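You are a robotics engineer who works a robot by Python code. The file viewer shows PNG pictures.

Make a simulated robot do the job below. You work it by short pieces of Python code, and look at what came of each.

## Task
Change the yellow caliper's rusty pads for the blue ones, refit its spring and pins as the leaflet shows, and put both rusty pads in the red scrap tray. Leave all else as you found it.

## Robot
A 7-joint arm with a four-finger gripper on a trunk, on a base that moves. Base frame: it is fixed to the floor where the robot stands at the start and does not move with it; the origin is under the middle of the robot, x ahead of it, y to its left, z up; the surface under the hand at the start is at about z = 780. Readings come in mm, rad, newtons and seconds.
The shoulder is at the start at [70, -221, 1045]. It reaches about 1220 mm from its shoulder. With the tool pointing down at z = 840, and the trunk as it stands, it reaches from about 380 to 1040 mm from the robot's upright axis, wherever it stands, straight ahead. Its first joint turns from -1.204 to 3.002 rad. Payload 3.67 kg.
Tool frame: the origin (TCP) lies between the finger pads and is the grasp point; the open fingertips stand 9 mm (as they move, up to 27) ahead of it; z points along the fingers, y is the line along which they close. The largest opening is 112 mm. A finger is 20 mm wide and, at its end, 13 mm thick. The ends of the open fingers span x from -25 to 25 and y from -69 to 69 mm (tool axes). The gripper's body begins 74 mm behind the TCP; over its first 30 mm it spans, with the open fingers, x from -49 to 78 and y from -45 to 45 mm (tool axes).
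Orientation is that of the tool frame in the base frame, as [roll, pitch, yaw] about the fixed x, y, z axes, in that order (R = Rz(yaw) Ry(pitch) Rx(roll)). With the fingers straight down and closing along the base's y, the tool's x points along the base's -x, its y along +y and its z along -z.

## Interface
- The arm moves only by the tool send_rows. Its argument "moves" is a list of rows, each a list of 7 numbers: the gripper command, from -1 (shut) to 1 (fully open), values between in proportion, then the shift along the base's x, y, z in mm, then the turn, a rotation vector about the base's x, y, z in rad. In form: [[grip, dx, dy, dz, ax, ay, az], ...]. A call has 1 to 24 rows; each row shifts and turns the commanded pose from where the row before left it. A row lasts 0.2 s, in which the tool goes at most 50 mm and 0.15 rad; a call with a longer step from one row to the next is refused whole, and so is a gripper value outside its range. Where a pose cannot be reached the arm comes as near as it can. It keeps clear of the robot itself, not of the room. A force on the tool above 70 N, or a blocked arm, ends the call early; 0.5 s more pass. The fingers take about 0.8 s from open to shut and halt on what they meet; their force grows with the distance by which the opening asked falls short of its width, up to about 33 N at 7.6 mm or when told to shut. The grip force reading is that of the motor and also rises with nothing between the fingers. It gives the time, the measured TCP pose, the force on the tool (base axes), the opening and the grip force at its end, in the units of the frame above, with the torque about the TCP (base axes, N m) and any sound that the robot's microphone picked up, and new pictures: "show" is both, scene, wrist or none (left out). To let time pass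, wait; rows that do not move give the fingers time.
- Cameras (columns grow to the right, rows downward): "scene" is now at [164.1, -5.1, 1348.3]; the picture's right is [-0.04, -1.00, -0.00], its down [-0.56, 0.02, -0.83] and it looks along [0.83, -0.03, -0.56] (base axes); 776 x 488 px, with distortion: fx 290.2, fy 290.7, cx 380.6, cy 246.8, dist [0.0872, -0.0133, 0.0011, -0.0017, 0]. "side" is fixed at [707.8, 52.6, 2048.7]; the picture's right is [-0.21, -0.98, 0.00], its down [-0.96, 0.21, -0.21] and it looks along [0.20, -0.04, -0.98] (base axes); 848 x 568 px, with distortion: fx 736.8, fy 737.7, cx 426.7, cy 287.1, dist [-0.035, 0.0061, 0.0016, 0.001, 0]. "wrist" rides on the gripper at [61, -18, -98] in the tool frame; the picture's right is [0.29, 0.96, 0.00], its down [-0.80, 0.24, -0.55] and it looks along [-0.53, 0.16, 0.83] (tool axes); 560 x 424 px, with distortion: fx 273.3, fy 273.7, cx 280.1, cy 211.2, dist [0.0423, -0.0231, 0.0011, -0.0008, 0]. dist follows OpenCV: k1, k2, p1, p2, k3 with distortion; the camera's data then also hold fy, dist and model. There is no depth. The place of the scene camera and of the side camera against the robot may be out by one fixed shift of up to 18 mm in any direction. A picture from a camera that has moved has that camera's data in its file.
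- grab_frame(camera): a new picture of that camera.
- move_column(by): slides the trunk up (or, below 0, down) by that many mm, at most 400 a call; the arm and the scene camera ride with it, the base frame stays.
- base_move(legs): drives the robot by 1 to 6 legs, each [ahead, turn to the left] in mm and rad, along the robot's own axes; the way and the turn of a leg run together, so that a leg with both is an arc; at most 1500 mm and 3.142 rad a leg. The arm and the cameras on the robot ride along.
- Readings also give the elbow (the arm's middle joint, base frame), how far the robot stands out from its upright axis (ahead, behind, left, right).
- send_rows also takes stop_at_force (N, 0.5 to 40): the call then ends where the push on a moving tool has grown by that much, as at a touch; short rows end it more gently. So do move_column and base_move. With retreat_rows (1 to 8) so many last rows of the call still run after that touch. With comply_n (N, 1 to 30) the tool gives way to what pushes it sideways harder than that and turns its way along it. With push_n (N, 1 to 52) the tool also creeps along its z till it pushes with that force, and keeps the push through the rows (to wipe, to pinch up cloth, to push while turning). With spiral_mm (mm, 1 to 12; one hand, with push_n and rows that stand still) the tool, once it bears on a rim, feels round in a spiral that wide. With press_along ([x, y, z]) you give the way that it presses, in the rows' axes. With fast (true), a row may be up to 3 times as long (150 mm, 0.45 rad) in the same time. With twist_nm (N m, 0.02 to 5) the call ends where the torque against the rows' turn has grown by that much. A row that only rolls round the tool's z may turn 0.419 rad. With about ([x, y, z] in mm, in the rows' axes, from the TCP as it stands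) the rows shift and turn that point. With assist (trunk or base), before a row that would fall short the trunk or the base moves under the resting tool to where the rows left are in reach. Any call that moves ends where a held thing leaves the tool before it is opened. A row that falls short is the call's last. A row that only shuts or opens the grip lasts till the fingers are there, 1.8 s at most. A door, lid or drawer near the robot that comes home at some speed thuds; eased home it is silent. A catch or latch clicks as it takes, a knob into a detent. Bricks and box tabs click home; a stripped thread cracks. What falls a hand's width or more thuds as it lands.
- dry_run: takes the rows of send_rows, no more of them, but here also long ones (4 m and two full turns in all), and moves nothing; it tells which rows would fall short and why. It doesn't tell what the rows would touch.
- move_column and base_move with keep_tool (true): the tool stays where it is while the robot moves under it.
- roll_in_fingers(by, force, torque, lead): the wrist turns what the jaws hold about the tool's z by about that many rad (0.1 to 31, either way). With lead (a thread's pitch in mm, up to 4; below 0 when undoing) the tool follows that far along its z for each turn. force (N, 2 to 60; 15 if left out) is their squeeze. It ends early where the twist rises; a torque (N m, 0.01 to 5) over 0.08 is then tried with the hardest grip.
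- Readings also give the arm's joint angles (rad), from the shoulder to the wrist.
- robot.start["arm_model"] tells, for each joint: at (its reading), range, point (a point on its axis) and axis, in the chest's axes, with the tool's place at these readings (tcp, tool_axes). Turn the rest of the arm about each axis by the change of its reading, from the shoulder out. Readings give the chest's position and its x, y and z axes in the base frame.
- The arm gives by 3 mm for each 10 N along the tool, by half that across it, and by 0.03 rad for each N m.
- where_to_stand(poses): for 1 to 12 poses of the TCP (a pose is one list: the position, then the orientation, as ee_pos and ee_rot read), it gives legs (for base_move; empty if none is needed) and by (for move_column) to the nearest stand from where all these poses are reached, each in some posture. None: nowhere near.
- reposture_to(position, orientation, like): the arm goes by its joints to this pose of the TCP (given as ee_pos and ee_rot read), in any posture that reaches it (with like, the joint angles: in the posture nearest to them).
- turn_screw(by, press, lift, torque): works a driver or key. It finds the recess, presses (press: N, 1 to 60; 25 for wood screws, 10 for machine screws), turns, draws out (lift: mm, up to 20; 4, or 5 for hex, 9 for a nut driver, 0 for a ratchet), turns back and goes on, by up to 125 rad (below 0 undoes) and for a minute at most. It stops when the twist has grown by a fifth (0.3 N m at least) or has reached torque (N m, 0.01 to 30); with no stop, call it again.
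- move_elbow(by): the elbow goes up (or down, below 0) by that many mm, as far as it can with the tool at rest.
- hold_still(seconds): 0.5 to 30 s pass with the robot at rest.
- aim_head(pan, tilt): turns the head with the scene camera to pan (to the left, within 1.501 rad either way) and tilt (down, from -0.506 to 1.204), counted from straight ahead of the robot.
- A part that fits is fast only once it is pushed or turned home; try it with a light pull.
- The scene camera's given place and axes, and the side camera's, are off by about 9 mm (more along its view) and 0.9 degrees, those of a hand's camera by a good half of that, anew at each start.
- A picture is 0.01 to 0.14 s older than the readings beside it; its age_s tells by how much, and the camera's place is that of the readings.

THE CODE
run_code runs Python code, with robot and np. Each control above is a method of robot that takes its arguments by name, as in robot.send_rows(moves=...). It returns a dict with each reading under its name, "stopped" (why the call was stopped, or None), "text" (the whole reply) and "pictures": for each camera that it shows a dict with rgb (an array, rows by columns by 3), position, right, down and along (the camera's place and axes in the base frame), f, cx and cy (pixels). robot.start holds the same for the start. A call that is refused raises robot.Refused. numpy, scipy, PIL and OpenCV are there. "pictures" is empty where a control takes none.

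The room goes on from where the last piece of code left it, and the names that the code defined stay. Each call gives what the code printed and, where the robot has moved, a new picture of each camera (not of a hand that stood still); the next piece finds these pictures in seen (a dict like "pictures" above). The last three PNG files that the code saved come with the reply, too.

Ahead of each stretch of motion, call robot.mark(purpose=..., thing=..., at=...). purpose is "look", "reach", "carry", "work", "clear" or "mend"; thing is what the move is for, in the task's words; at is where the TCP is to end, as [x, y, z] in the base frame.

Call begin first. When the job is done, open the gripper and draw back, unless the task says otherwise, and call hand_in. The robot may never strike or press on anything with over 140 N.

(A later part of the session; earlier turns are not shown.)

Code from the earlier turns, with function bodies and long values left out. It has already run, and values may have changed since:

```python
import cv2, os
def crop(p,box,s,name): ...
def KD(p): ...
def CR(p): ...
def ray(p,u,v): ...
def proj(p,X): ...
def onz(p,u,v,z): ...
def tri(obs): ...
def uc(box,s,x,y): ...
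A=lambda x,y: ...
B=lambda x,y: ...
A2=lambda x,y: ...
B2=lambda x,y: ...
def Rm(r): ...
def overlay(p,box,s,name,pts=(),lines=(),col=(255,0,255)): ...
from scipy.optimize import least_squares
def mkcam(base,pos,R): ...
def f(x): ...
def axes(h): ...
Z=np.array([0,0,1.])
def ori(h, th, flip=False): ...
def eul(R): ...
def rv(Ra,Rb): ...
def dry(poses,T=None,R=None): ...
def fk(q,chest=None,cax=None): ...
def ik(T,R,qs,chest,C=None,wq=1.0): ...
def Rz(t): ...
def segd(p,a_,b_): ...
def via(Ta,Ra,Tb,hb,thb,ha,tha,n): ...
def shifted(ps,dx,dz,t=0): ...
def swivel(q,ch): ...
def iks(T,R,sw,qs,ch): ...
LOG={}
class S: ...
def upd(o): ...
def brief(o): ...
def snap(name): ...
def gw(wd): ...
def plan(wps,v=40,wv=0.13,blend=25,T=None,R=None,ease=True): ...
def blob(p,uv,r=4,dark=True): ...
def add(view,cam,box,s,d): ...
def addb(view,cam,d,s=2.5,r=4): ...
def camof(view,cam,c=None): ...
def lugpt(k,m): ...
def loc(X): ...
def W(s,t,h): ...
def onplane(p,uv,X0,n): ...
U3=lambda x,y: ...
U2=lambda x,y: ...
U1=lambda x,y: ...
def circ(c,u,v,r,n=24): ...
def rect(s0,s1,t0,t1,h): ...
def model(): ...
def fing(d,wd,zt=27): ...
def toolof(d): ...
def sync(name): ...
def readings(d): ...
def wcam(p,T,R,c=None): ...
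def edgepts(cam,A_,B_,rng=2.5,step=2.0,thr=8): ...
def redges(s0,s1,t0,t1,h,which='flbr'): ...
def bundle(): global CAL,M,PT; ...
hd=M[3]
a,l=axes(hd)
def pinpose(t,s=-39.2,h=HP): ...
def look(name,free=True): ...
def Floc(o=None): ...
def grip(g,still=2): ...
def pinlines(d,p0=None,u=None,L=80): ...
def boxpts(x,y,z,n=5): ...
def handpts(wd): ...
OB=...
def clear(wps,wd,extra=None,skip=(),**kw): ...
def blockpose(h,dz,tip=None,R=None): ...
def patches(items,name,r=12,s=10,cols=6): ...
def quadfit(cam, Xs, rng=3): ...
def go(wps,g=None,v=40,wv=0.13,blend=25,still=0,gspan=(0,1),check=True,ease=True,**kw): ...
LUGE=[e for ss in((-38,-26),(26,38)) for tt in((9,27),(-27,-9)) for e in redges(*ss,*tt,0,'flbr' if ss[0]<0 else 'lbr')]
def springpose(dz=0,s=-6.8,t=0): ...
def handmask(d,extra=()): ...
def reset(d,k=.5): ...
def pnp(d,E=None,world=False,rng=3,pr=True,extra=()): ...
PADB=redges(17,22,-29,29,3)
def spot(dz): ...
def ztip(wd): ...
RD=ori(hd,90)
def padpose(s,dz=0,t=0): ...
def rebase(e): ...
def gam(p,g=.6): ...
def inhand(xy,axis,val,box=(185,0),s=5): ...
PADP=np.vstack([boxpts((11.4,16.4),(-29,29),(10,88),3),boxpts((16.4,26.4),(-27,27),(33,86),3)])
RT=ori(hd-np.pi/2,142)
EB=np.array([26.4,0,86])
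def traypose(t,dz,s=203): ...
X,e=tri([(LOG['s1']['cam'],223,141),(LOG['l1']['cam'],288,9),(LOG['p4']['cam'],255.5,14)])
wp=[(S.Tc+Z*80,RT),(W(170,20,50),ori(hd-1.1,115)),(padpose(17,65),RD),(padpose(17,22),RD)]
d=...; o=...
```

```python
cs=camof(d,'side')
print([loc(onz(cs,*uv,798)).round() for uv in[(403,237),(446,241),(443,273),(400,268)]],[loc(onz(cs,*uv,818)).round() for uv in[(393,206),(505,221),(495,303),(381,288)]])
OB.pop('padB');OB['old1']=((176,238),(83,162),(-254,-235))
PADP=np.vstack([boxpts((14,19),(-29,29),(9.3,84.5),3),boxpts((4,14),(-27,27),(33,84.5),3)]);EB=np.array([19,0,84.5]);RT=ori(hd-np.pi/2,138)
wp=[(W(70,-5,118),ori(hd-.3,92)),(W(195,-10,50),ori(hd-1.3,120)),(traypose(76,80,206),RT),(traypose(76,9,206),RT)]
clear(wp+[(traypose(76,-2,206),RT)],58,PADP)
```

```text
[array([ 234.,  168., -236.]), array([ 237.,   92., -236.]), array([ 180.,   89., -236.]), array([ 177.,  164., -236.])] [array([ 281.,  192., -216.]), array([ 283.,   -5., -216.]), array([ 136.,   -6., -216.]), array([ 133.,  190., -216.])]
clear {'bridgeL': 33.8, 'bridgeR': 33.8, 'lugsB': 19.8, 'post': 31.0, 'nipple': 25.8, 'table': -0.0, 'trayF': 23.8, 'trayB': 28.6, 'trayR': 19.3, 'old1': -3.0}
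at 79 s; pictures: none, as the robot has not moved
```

```python
OB['old1']=((176,238),(90,168),(-254,-235))
wp=[(W(70,-5,118),ori(hd-.3,92)),(W(195,-10,50),ori(hd-1.3,120)),(traypose(77,80,206),RT),(traypose(77,6,206),RT)]
if clear(wp,58,PADP)>2:
    go(wp)
    o=go([(traypose(77,-8,206),RT)],v=3,stop_at_force=2.5)
    d=look('t3',False);print(loc(d['T']+d['R']@EB))
    crop(d['side'],(370,185,590,345),5,'a.png')
# blue pads
c5=LOG['p5']['cam'];cs=camof('start','side')
for n,ob in dict(p1L=[(cs,*uc((560,240),5,207,932)),(LOG['w2']['cam'],*uc((0,0),2.5,908,367)),(LOG['w1']['cam'],*uc((0,0),2.5,755,369))],p1R=[(cs,*uc((560,240),5,390,958)),(LOG['w2']['cam'],*uc((0,0),2.5,1013,336)),(LOG['w1']['cam'],*uc((0,0),2.5,794,276))],p2L=[(cs,*uc((560,240),5,490,973)),(LOG['w2']['cam'],*uc((0,0),2.5,1063,317)),(LOG['w1']['cam'],*uc((0,0),2.5,822,219))],p2R=[(cs,*uc((560,240),5,672,999)),(LOG['w2']['cam'],*uc((0,0),2.5,1170,281)),(LOG['w1']['cam'],*uc((0,0),2.5,872,100))]).items():
    X,e=tri(ob);PT[n]=X;print(n,X,loc(X),e)
```

```text
clear {'bridgeL': 33.8, 'bridgeR': 33.8, 'lugsB': 19.7, 'post': 31.1, 'nipple': 25.8, 'table': 8.0, 'trayF': 27.4, 'trayB': 33.3, 'trayR': 25.8, 'old1': 3.2}
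t 83.1 pos [994.8, -96.3, 859.4] rot [-3.138, 0.838, -1.929] F [-0.1, -0.2, -2.8] Tq [-0.07, 0.0, -0.03] w 58.1 gf 32.8 q [1.881, 0.496, 0.873, 1.199, -0.223, -0.682, -1.25] stop None []
   err(loc) [ 0.24  0.75 -0.04] [-0.04 -0.13 -0.07] F,T local [-0.02 -0.22 -2.8 ] [-0.07 -0.02 -0.03] mean 
t 84.4 pos [995.7, -96.9, 854.5] rot [-3.138, 0.838, -1.927] F [0.1, -0.3, -1.5] Tq [-0.06, 0.06, -0.01] w 58.1 gf 32.7 q [1.876, 0.492, 0.873, 1.194, -0.223, -0.682, -1.253] stop stopped in row 4: the force on the tool changed by as much as was asked; the commanded pose now lies on the row's line, as far along as the tool got []
   err(loc) [1.29 0.5  9.06] [-0.04 -0.13  0.05] F,T local [ 0.2  -0.25 -1.5 ] [-0.08  0.04 -0.01] mean 
   read-nom [2.07 1.91 0.12] [ 1.38  0.02 -0.12] [ 0.01 -0.15  0.11]
[ 207.35   78.59 -249.77]
p1L [ 680.84 -217.06  857.28] [ -45.12 -195.89 -176.5 ] [0.6, 2.1, 2.5]
p1R [ 660.42 -271.16  860.49] [ -45.19 -253.71 -173.3 ] [0.7, 0.6, 0.3]
p2L [ 648.59 -301.17  856.95] [ -45.69 -285.97 -176.83] [1.6, 1.2, 1.7]
p2R [ 628.79 -355.93  860.45] [ -44.95 -344.19 -173.34] [0.7, 0.6, 0.3]
at 84 s; pictures: scene, wrist, side, a.png
```

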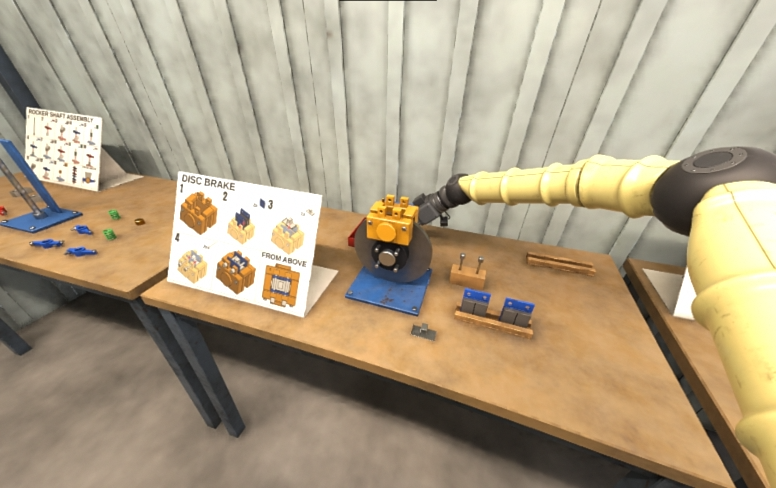

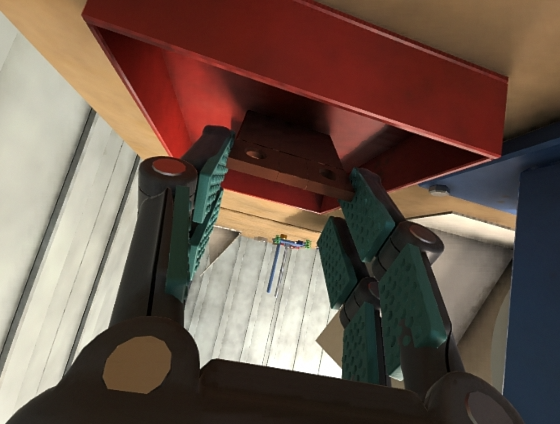

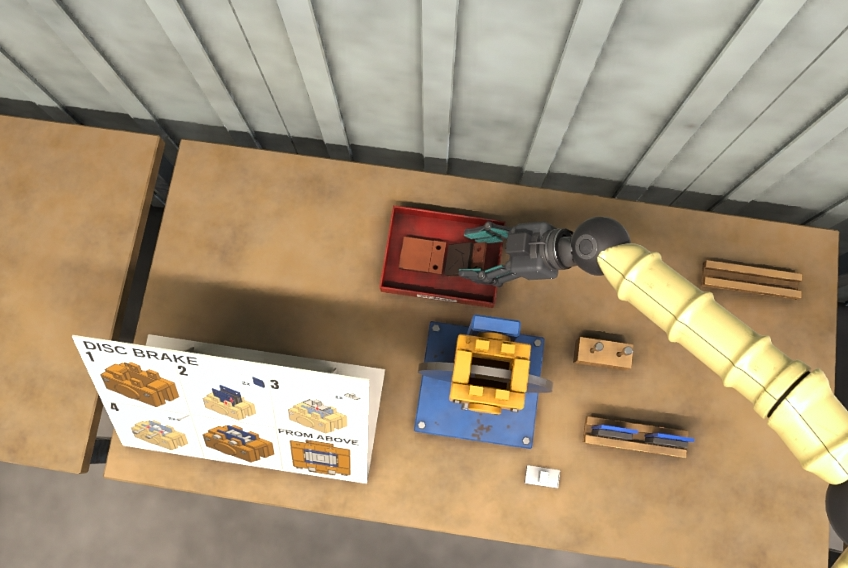

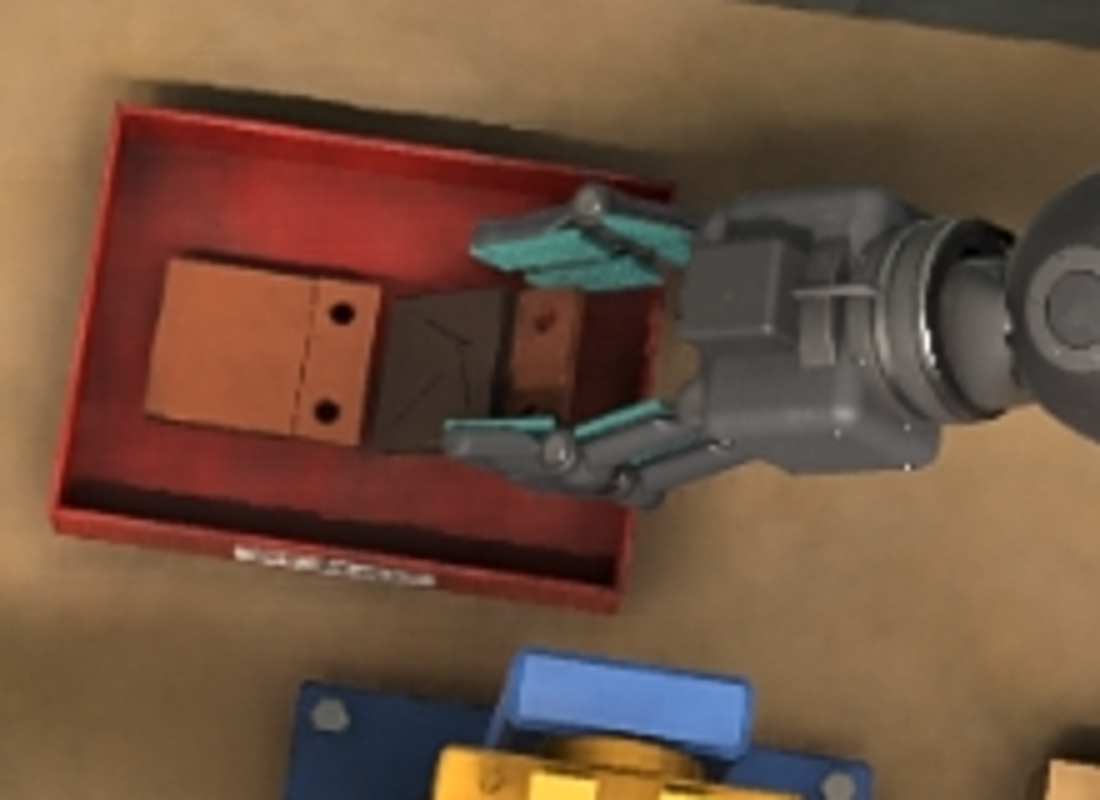

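```python
HB=-173.0
def rackpose(t,dz=0,sg=1,s=-45): return W(s-sg*16.5,t,HB+9.7+dz)
wp=[(S.Tc+Z*75-l*10,RT),(W(165,-150,-50),ori(hd-1.0,115)),(rackpose(-225,90),RD),(rackpose(-225,26),RD)]
if clear(wp,70)>6:
    robot.mark(purpose='clear',thing='rear rusty pad in the red scrap tray',at=(S.Tc+Z*80).tolist())
    grip(gw(70),1);look('t4')
    robot.mark(purpose='reach',thing='first blue pad',at=rackpose(-225).tolist())
    go(wp);d=look('n1')
    BP1=redges(-47.5,-42.5,-254,-196,HB);BP2=redges(-47.5,-42.5,-344,-286,HB)
    overlay(d['cam'],(165,40,505,280),4,'a.png',lines=fing(d,S.o['width'],ztip(70))+[rect(-47.5,-42.5,-254,-196,HB),rect(-47.5,-42.5,-344,-286,HB)])
    crop(gam(d['side']),(440,315,550,425),10,'b.png')
```

```text
clear {'disc': 30.3, 'bluepads': 8.4, 'trayF': 21.9, 'trayB': 27.7, 'trayR': 25.6}
t 85.2 pos [995.5, -96.4, 855.5] rot [-3.14, 0.838, -1.927] F [-0.4, 0.0, 0.9] Tq [-0.01, 0.0, -0.06] w 69.5 gf 0.1 q [1.876, 0.492, 0.873, 1.192, -0.223, -0.684, -1.253] stop None []
   F,T local [-0.37 -0.14  0.9 ] [-0.01 -0.   -0.06]
   read-nom [1.5  0.39 1.68] [1.18 0.52 0.88] [ 0.07 -0.1   0.09]
t 89.3 pos [655.0, -238.7, 897.7] rot [3.14, 0.002, -0.36] F [0.5, 0.3, 0.1] Tq [0.0, -0.01, -0.01] w 69.5 gf 0.2 q [2.426, 0.726, 0.616, 2.032, -1.103, -1.082, -1.901] stop None []
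   err(loc) [-0.18 -0.24  1.22] [-0.05  0.14 -0.02] F,T local [0.36 0.46 0.1 ] [ 0.   -0.01 -0.01] mean 
   read-nom [ 0.23  0.75 -0.36] [-0.26 -0.16  1.22] [0.02 0.21 0.03]
at 89 s; pictures: scene, wrist, side, a.png, b.png
```

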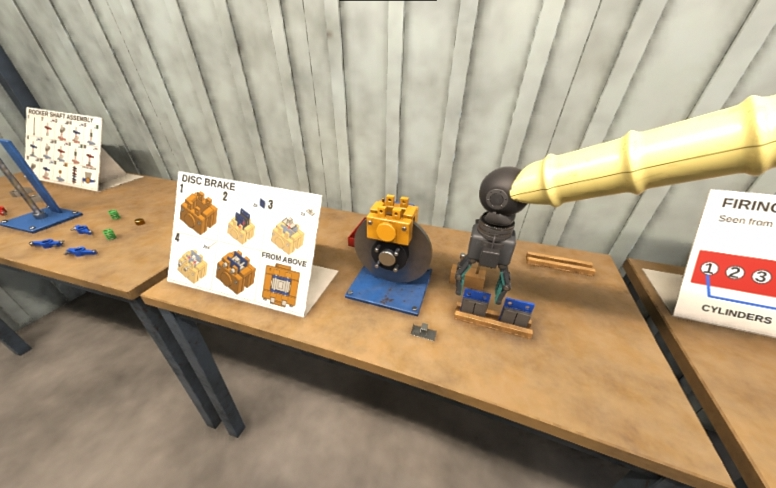

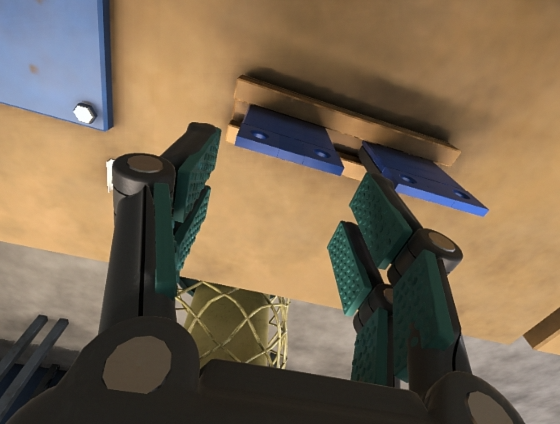

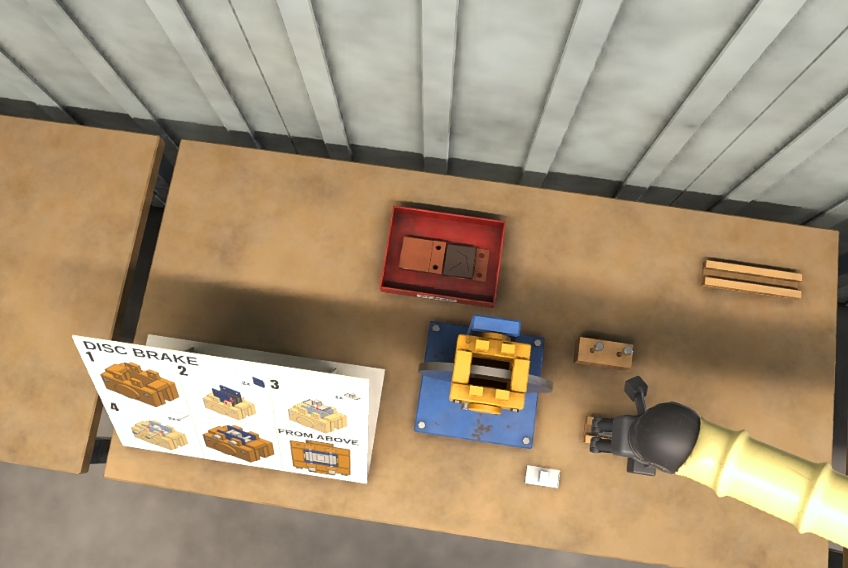

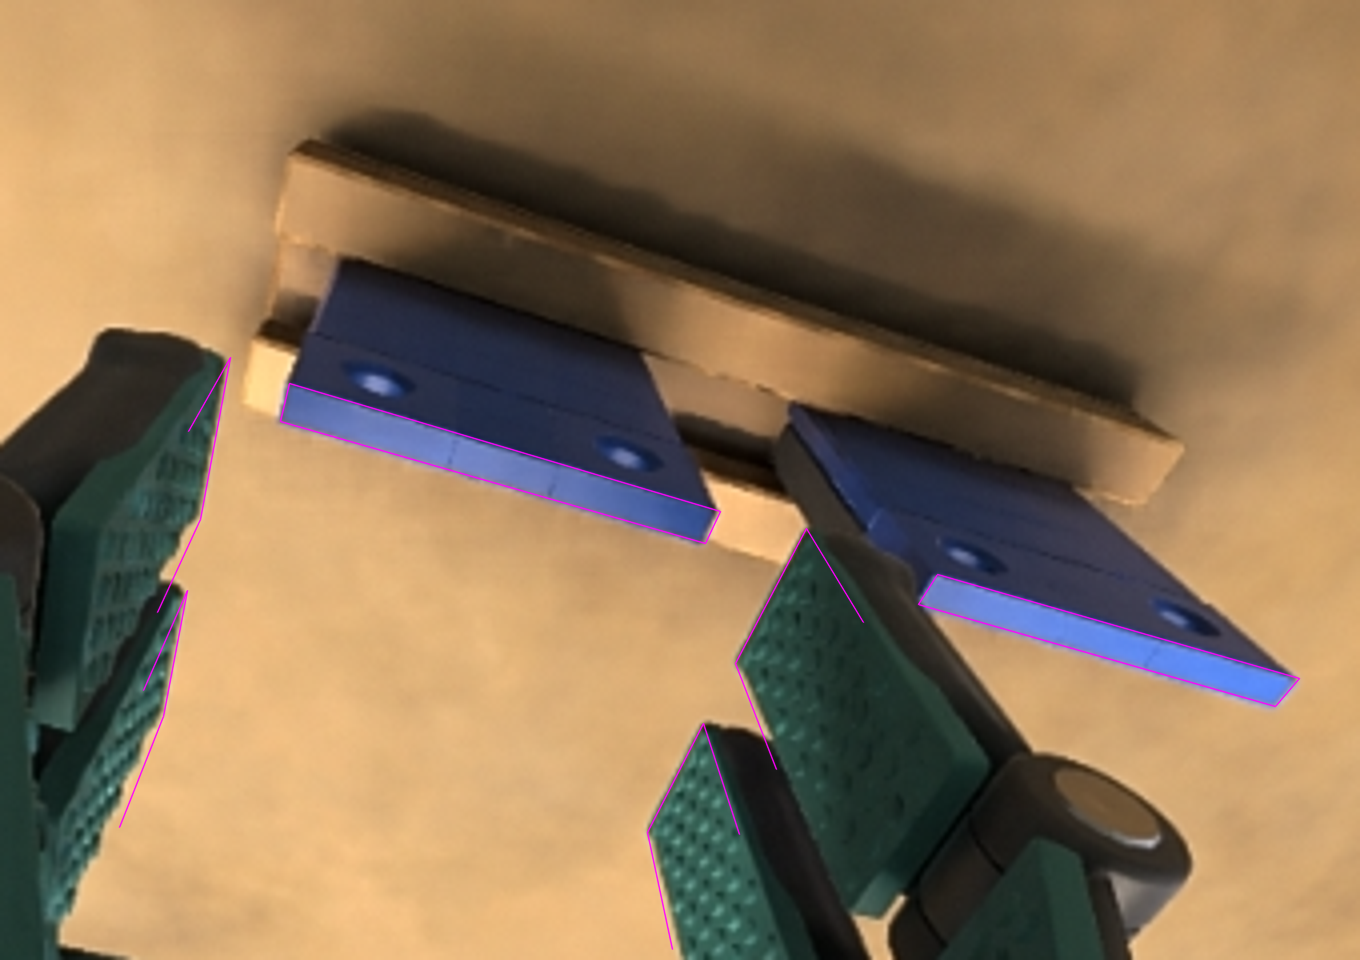

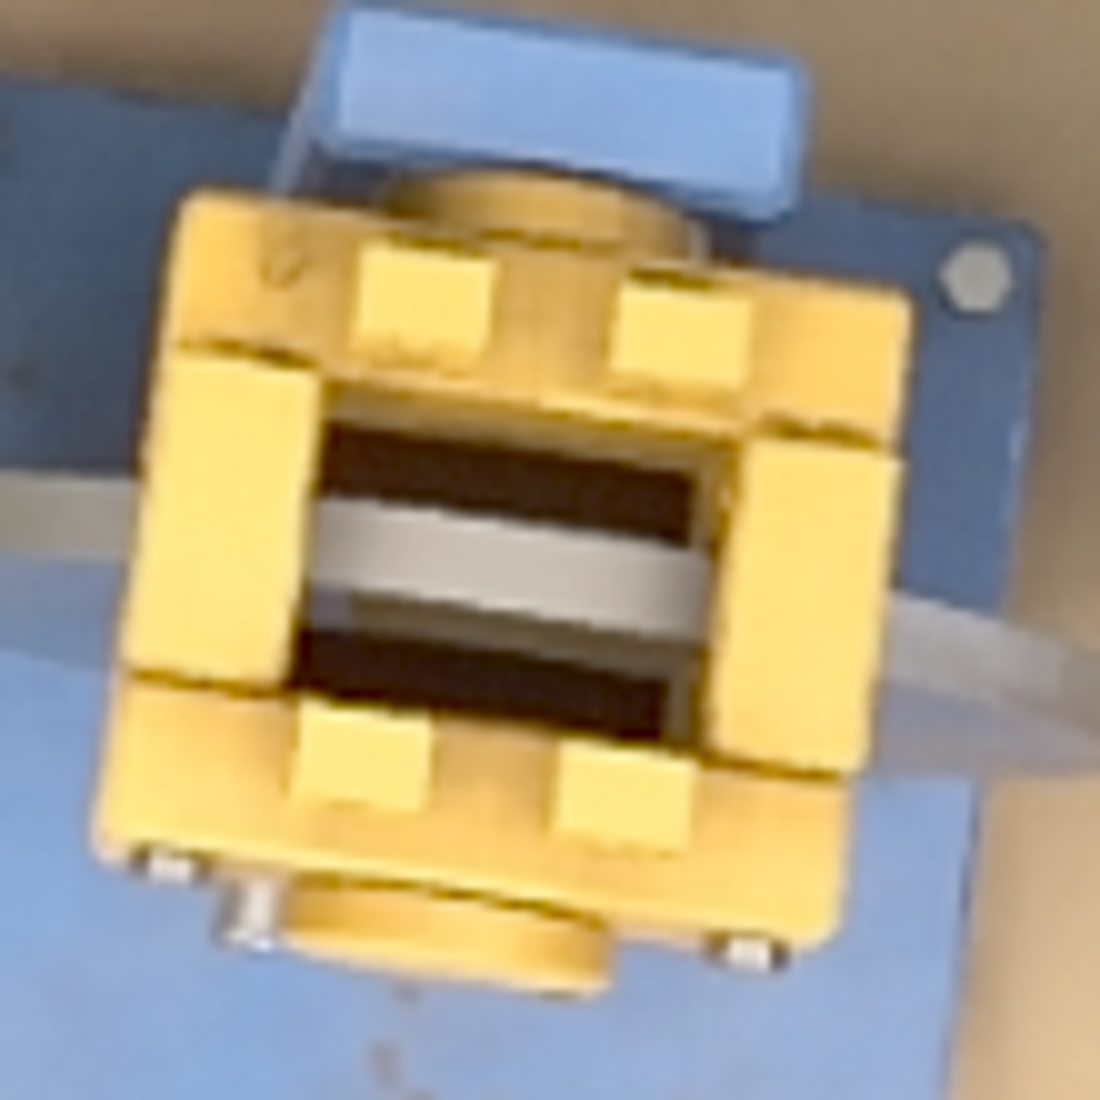

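```python
e=np.array([a,l,Z])@pnp(d,BP1+BP2)
o=go([(rackpose(-225-e[1]*.6,0-e[2]*.6,s=-45-e[0]*.6),RD)],v=8)
grip(-1,0);d=look('n2',False);pnp(d,BP2);print(loc(d['T']))
def padedges(sg):
    # pad frame: origin mid of plate top, x toward camera, z down; sg=+1 lining toward camera
    E=[((-2.5,-29,0),(-2.5,29,0)),((2.5,-29,0),(2.5,29,0))]
    if sg<0: E+=[((2.5,-29,75),(2.5,29,75)),((2.5,-29,25),(2.5,-29,75)),((2.5,29,25),(2.5,29,75))]
    else: E+=[((12.5,-27,75),(12.5,27,75)),((12.5,-27,24),(12.5,-27,75)),((12.5,27,24),(12.5,27,75)),((12.5,-27,24),(12.5,27,24)),((2.5,-27,24),(2.5,27,24))]
    return [np.array(e,float) for e in E]
def padfit(d,sg,x0=(16.5,0,9.7,0,0,0)):
    cam=wcam(gam(d['wrist']),np.zeros(3),np.eye(3));x=np.array(x0,float);E=padedges(sg)
    tf=lambda x,X:X@cv2.Rodrigues(np.radians(x[3:]))[0].T+x[:3]
    for r_ in(4,2.5,1.8):
        ms=[(e[0]+(e[1]-e[0])*t,uv,nv) for e in E for t,uv,nv in edgepts(cam,*tf(x,e),rng=r_,thr=4)]
        X,UV,NV=map(np.array,zip(*ms))
        def f(x):
            r=((proj(cam,tf(x,X))-UV)*NV).sum(1)/.5;return np.r_[np.sign(r)*np.sqrt(np.log1p(r*r)),(x-x0)/np.array([2,1,.5,1,2,1])]
        so=least_squares(f,x);x=so.x
    print('   padfit',x,'bottom',tf(x,np.array([0,0,75.])),'med',round(np.median(abs(so.fun))*.5,2));return x,[tf(x,e) for e in E],cam
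for n,sg in(('p4',1),('p7',-1)): padfit(LOG[n],sg,(14 if sg>0 else 16.5,0,9.7,0,0,0))
if 55<S.o['width']<60:
    PADP=np.vstack([boxpts((14,19),(-29,29),(9.3,84.5),3),boxpts((4,14),(-27,27),(33,84.5),3)])
    robot.mark(purpose='carry',thing='first blue pad into the rear slot of the caliper',at=padpose(18).tolist())
    go([(S.Tc+Z*30,RD)],v=12)
    wp=[(S.Tc+Z*90,RD),(W(-30,-130,105),RD),(padpose(18,105),RD),(padpose(18,82),RD)]
    if clear(wp,58,PADP,skip=('bluepads','rack'))>6:
        go(wp);d=look('n3');x,Ls,cam=padfit(d,-1);pnp(d,LUGE,extra=[boxpts((4,19),(-29,29),(10,85),2)])
        overlay(gam(d['cam']),(185,0,425,240),5,'a.png',lines=model()[:4]+[d['T']+X@d['R'].T for X in Ls])
```

```text
pnp n 210 med px 0.1 true-nom(loc) [ 0.02 -0.17 -0.03] [-0.02  0.2   0.08]
t 90.6 pos [656.3, -238.5, 872.3] rot [3.14, 0.002, -0.36] F [-0.6, 0.3, -0.9] Tq [-0.01, 0.01, -0.02] w 69.5 gf 0.1 q [2.391, 0.724, 0.607, 2.035, -1.136, -1.049, -1.881] stop None []
   err(loc) [0.97 0.31 1.8 ] [-0.05  0.14 -0.02] F,T local [-0.67  0.07 -0.9 ] [-0.01  0.01 -0.02] mean 
t 91.8 pos [656.5, -238.8, 872.3] rot [3.141, 0.002, -0.36] F [0.5, 0.5, 0.9] Tq [0.04, 0.02, 0.01] w 58.0 gf 32.7 q [2.391, 0.726, 0.607, 2.035, -1.136, -1.049, -1.883] stop None []
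   F,T local [0.29 0.64 0.9 ] [0.03 0.03 0.01]
   read-nom [ 0.93  0.64 -0.12] [ 1.22 -0.36  1.8 ] [0.09 0.13 0.01]
   pnp n 93 med px 0.1 true-nom(loc) [1.21 0.03 0.63] [0.04 0.16 0.02]
[ -60.3  -224.86 -162.65]
   padfit [14.23 -0.7   9.17  0.35 -0.    0.18] bottom [14.22 -1.15 84.17] med 0.21
   padfit [15.76  0.06 11.1   0.15 -0.31  0.32] bottom [15.35 -0.14 86.1 ] med 0.13
t 93.0 pos [656.2, -238.9, 901.9] rot [3.141, 0.002, -0.36] F [0.1, -0.1, -2.1] Tq [-0.01, 0.02, 0.0] w 58.0 gf 33.2 q [2.431, 0.73, 0.62, 2.026, -1.094, -1.089, -1.906] stop None []
   err(loc) [ 1.02 -0.1   1.4 ] [ 0.01  0.12 -0.02] F,T local [ 0.13 -0.06 -2.1 ] [-0.02  0.02  0.  ] mean 
clear {'body': 31.2, 'bridgeL': 24.2, 'bridgeR': 24.2, 'lugsF': 33.2, 'lugsB': 11.0, 'cover': 39.2, 'disc': 21.8, 'nipple': 18.2}
t 95.9 pos [793.1, -49.0, 1129.3] rot [3.141, 0.002, -0.36] F [0.0, 0.5, -3.1] Tq [-0.01, 0.04, 0.0] w 58.0 gf 32.1 q [2.389, 0.326, 0.883, 1.428, -0.749, -1.419, -2.026] stop None []
   err(loc) [-2.2   0.93  0.82] [ 0.01  0.12 -0.02] F,T local [-0.18  0.47 -3.1 ] [-0.02  0.03  0.  ] mean 
   read-nom [-0.56  0.95 -1.03] [-1.73  1.65  0.82] [0.02 0.17 0.02]
   padfit [15.11  0.6  11.13  0.96  0.28  0.67] bottom [15.48 -0.65 86.12] med 0.15
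   pnp n 58 med px 0.18 true-nom(loc) [-0.75 -0.01 -0.37] [-0.05  0.16  0.02]
at 96 s; pictures: scene, wrist, side, a.png
```

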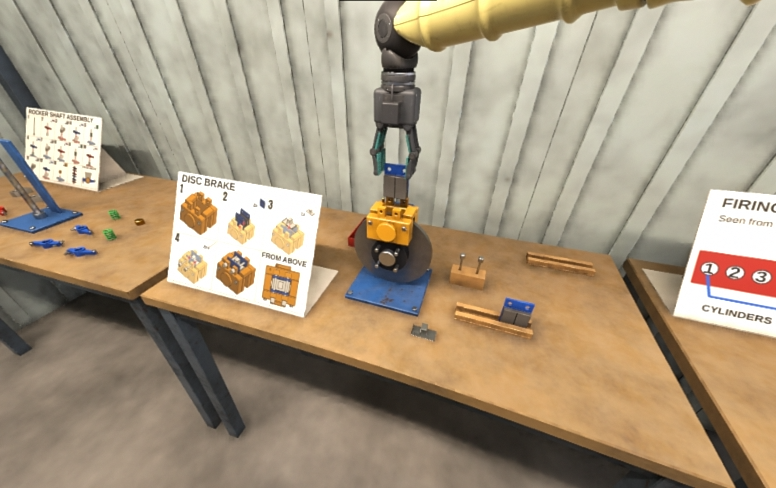

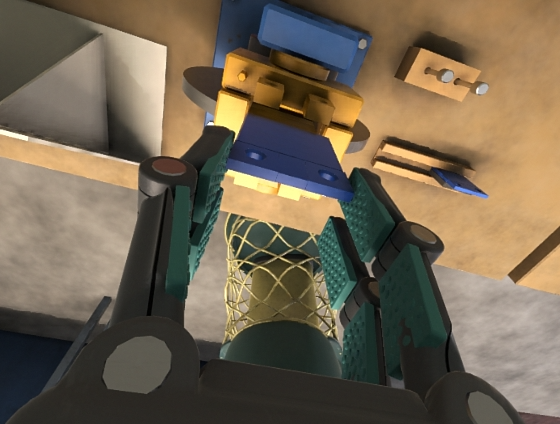

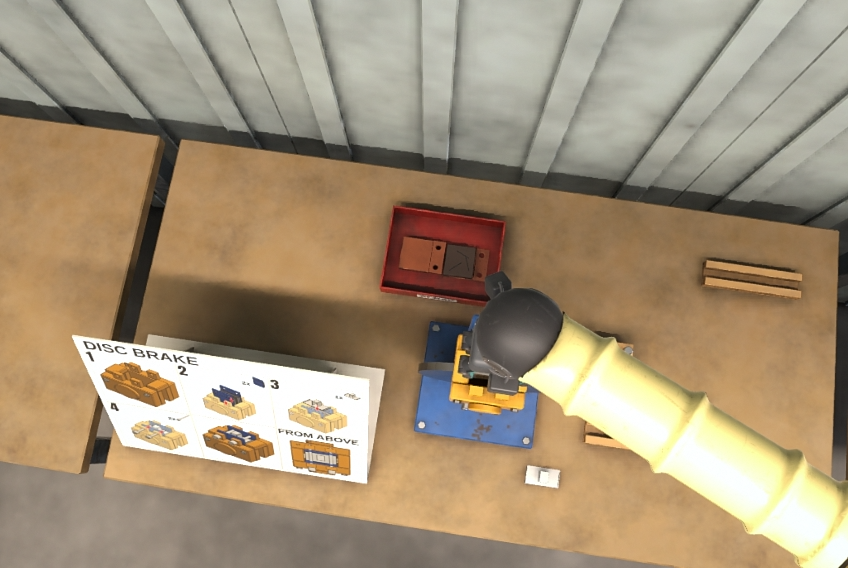

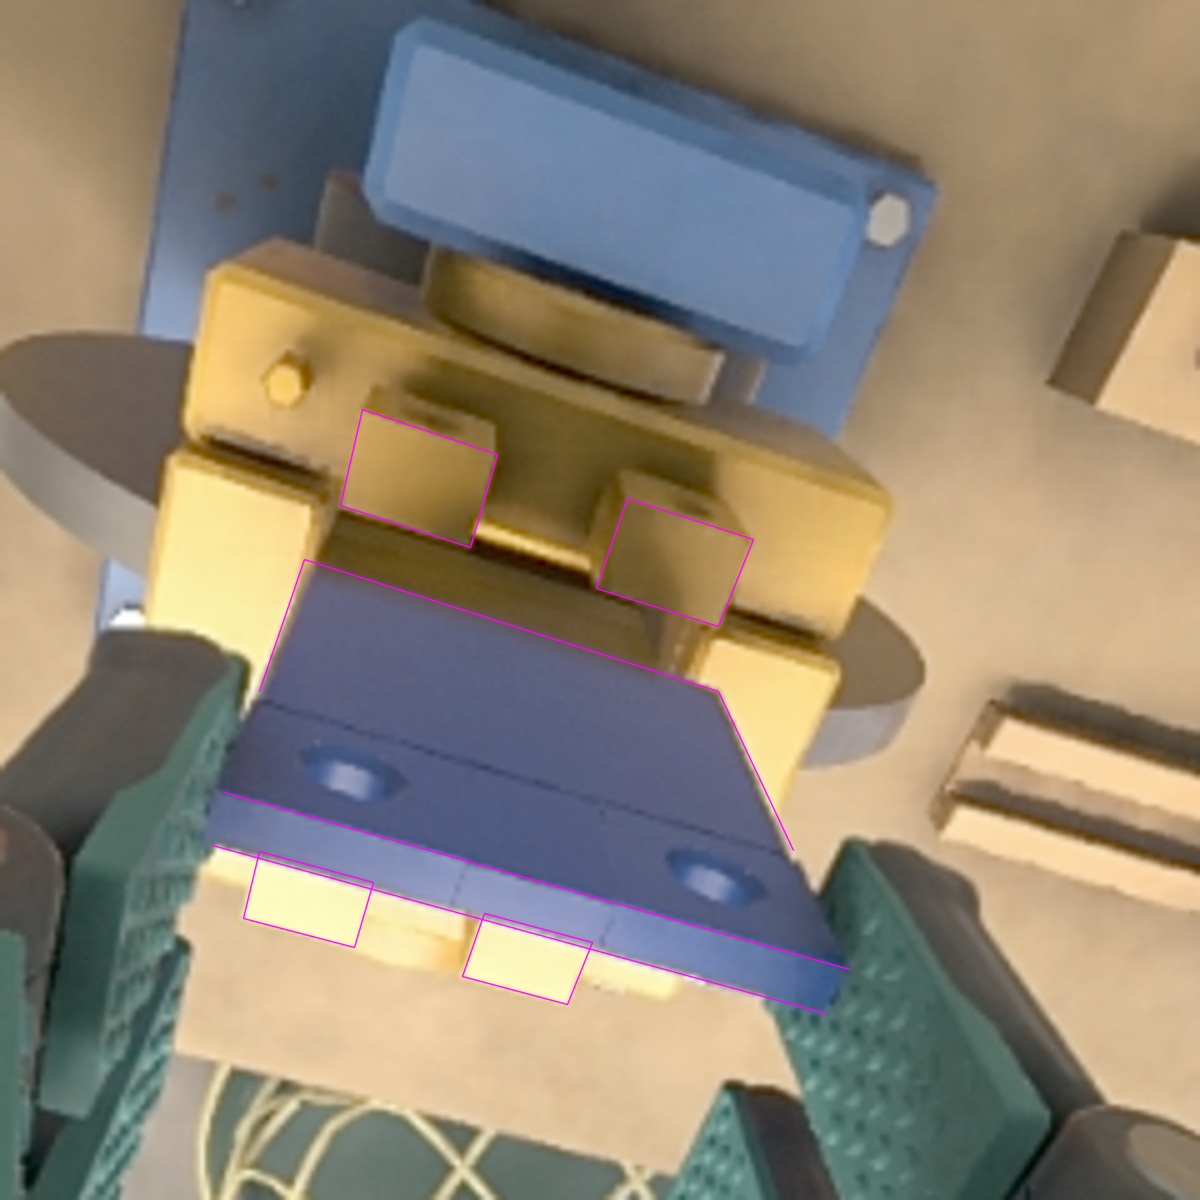

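```python
o=go([(padpose(18.5,70,.3),RD),(padpose(18.5,-2,.3),RD)],v=5,blend=4,stop_at_force=4)
d=look('n4',False);pnp(d,LUGE,extra=[boxpts((13,19),(-29,29),(10,14),2)]);print(loc(d['T']))
overlay(gam(d['cam']),(185,0,425,240),5,'a.png',lines=model()[:4]+[rect(17,22,-29,29,3)])
```

```text
t 100.2 pos [795.7, -51.4, 1048.6] rot [3.141, 0.002, -0.36] F [-0.3, 0.5, -1.8] Tq [0.01, 0.01, 0.0] w 58.0 gf 32.8 q [2.334, 0.337, 0.846, 1.511, -0.798, -1.3, -1.99] stop stopped in row 18: the force on the tool changed by as much as was asked; the commanded pose now lies on the row's line, as far along as the tool got []
   err(loc) [ 0.57 -0.7   4.12] [ 0.01  0.12 -0.02] F,T local [-0.46  0.36 -1.8 ] [0.01 0.01 0.  ] mean 
   read-nom [-0.65  0.2  -0.93] [ 0.29 -0.85  0.93] [ 0.09  0.21 -0.03]
   pnp n 150 med px 0.16 true-nom(loc) [ 0.59 -0.73 -0.66] [0.02 0.22 0.01]
[ 4.09 -0.43 13.23]
at 100 s; pictures: scene, wrist, side, a.png
```

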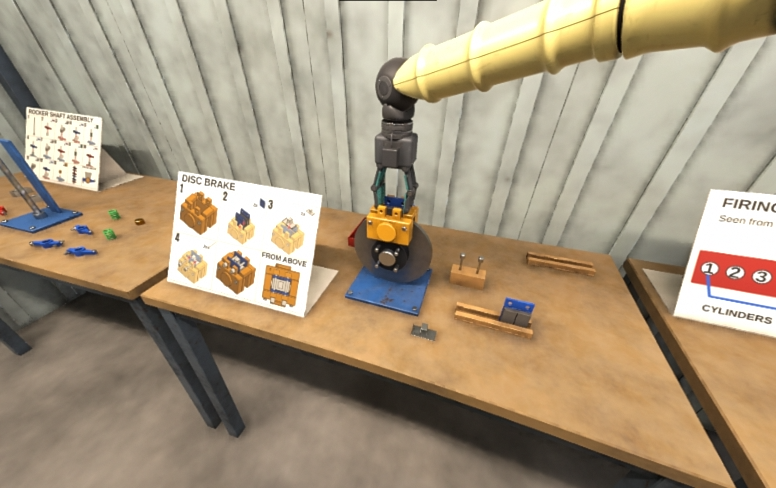

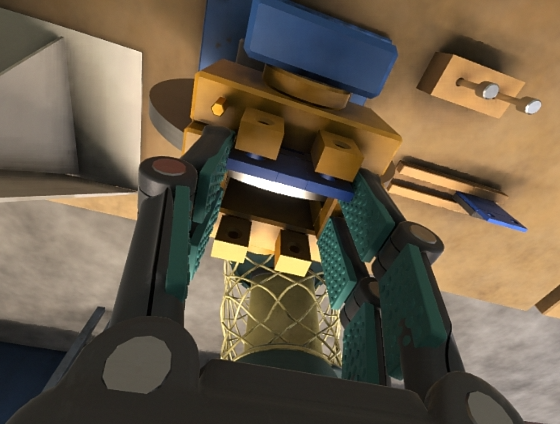

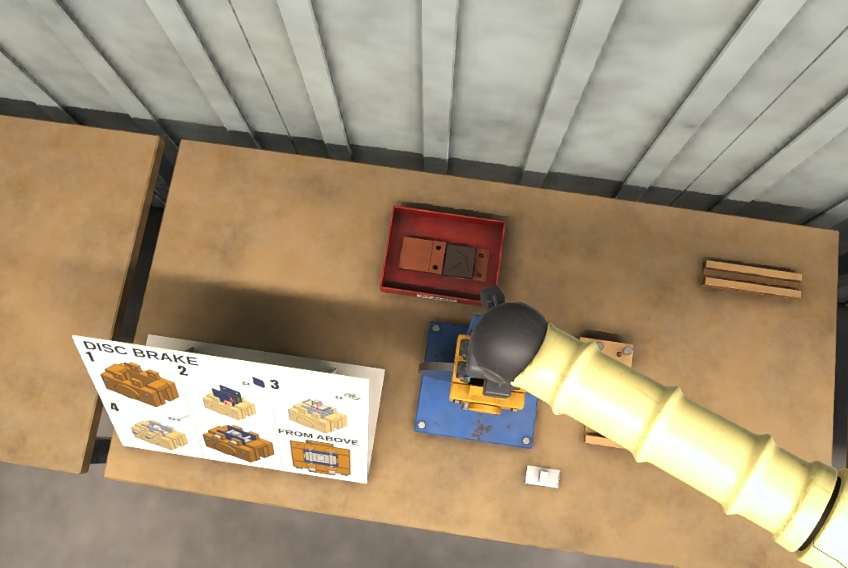

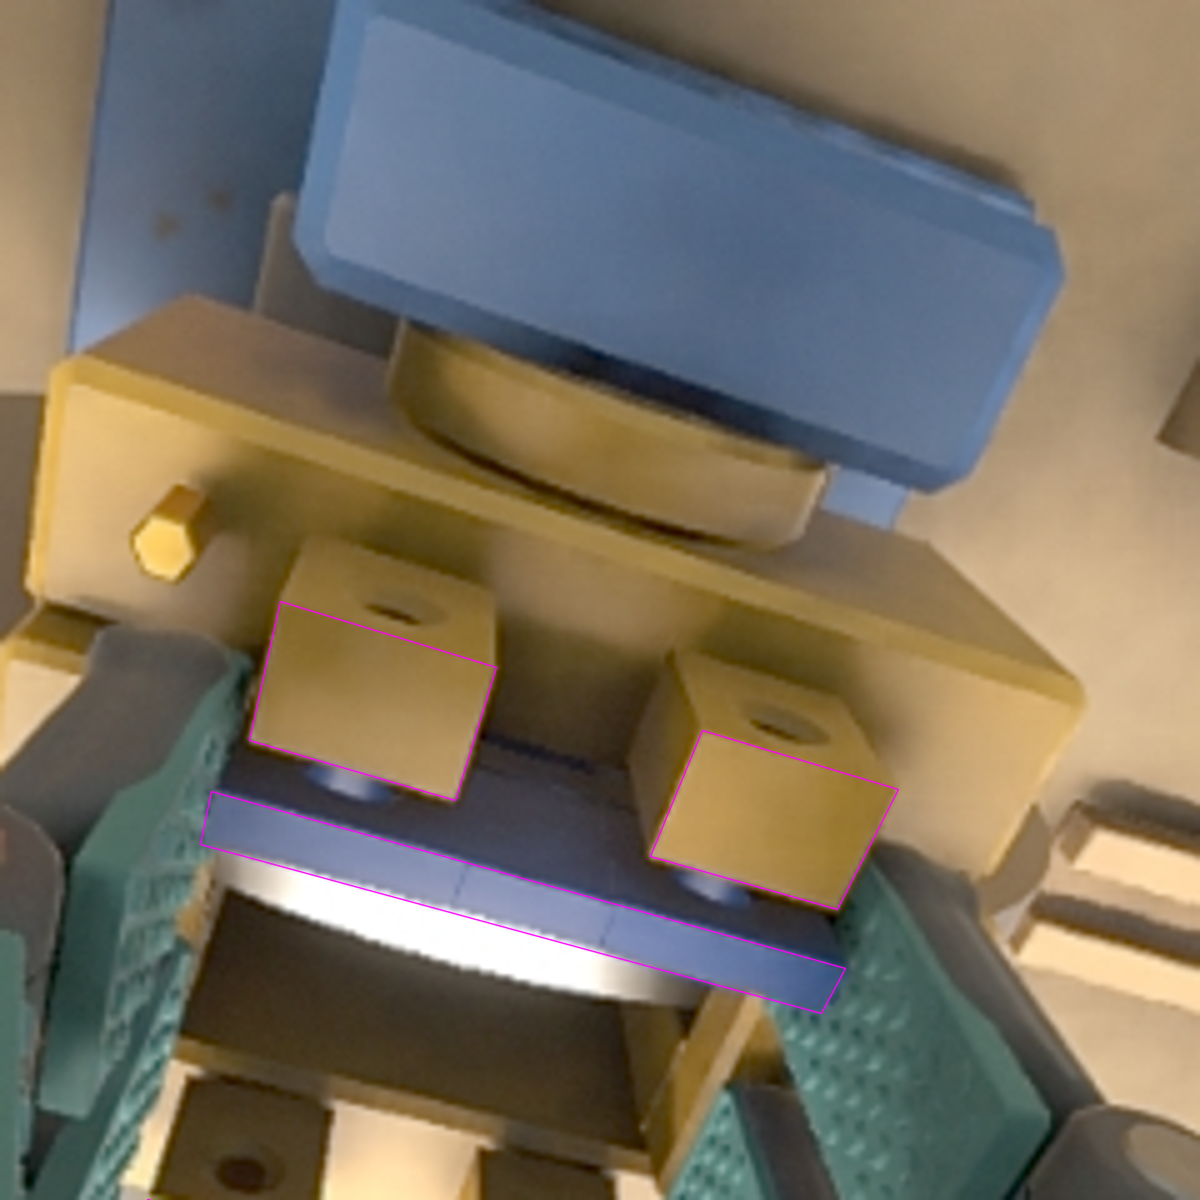

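```python
robot.mark(purpose='work',thing='first blue pad: seat it in the rear slot',at=(S.Tc-Z*2.5).tolist())
go([(S.Tc-Z*2.5,RD)],v=3,still=2);d=look('n5',False);pnp(d,LUGE,extra=[boxpts((13,19),(-29,29),(10,14),2)]);print(loc(d['T']))
OB['padB']=((17,22),(-29,29),(-60,3));OB['bluepads']=((-60,-40),(-345,-285),(-255,-172))
RF=ori(hd-np.pi,90)
robot.mark(purpose='clear',thing='first blue pad in the caliper',at=(S.Tc+Z*50).tolist())
grip(gw(70),0)
wp=[(S.Tc+Z*55,RD),(W(-20,-170,50),ori(hd-1.5,90)),(rackpose(-315,90,-1),ori(hd-np.pi+.001,90)),(rackpose(-315,26,-1),RF)]
if clear(wp,70,skip=('nipple','bridgeL','bridgeR'))>3:
    robot.mark(purpose='reach',thing='second blue pad',at=rackpose(-315,0,-1).tolist())
    go(wp);d=look('n6');e=np.array([a,l,Z])@pnp(d,BP2)
    overlay(d['cam'],(165,40,505,280),4,'a.png',lines=fing(d,S.o['width'],ztip(70))+[rect(-47.5,-42.5,-344,-286,HB)])
    overlay(gam(camof(d,'side')),(440,315,550,425),10,'b.png',lines=model()[:4]+[rect(17,22,-29,29,3)])
```

```text
t 100.8 pos [793.8, -50.8, 1047.4] rot [3.141, 0.0, -0.362] F [-0.7, -0.1, 2.5] Tq [0.01, -0.02, -0.01] w 58.0 gf 33.0 q [2.335, 0.337, 0.846, 1.513, -0.799, -1.297, -1.988] stop None []
   err(loc) [-1.41 -0.8   2.23] [-0.03  0.01 -0.13] F,T local [-0.62 -0.34  2.5 ] [ 0.02 -0.02 -0.01] mean [ 0.33 -0.06  2.34]
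   read-nom [-1.28  0.31  0.4 ] [-1.61 -0.25  2.23] [ 0.04  0.08 -0.08]
   pnp n 158 med px 0.15 true-nom(loc) [-0.24 -0.39  1.7 ] [ 0.03  0.09 -0.03]
[ 3.26 -0.09 13.09]
t 101.8 pos [794.1, -51.1, 1047.3] rot [3.141, 0.004, -0.36] F [0.8, 0.1, -0.6] Tq [-0.01, -0.01, 0.0] w 69.3 gf 0.1 q [2.334, 0.337, 0.846, 1.511, -0.798, -1.299, -1.99] stop None []
   F,T local [ 0.71  0.38 -0.6 ] [-0.01 -0.01  0.  ]
clear {'body': 15.1, 'lugsF': 8.9, 'lugsB': 7.7, 'cover': 25.4, 'disc': 19.1, 'post': 33.5, 'bluepads': 13.4, 'padB': 5.7}
t 108.6 pos [653.1, -332.2, 895.0] rot [-3.141, 0.001, 2.785] F [0.0, -1.0, -0.6] Tq [0.02, 0.03, 0.0] w 69.3 gf 0.1 q [2.66, 0.201, -0.087, 2.011, -0.229, -0.639, 0.37] stop None []
   err(loc) [-2.05  1.58 -1.48] [-0.05 -0.04  0.18] F,T local [ 0.35 -0.94 -0.6 ] [0.01 0.04 0.  ] mean 
   read-nom [-0.63  2.46 -2.6 ] [-1.36  2.2  -1.48] [-0.04 -0.1   0.19]
   pnp n 119 med px 0.12 true-nom(loc) [-0.82  1.98 -2.23] [ 0.   -0.11  0.19]
at 109 s; pictures: scene, wrist, side, a.png, b.png
```

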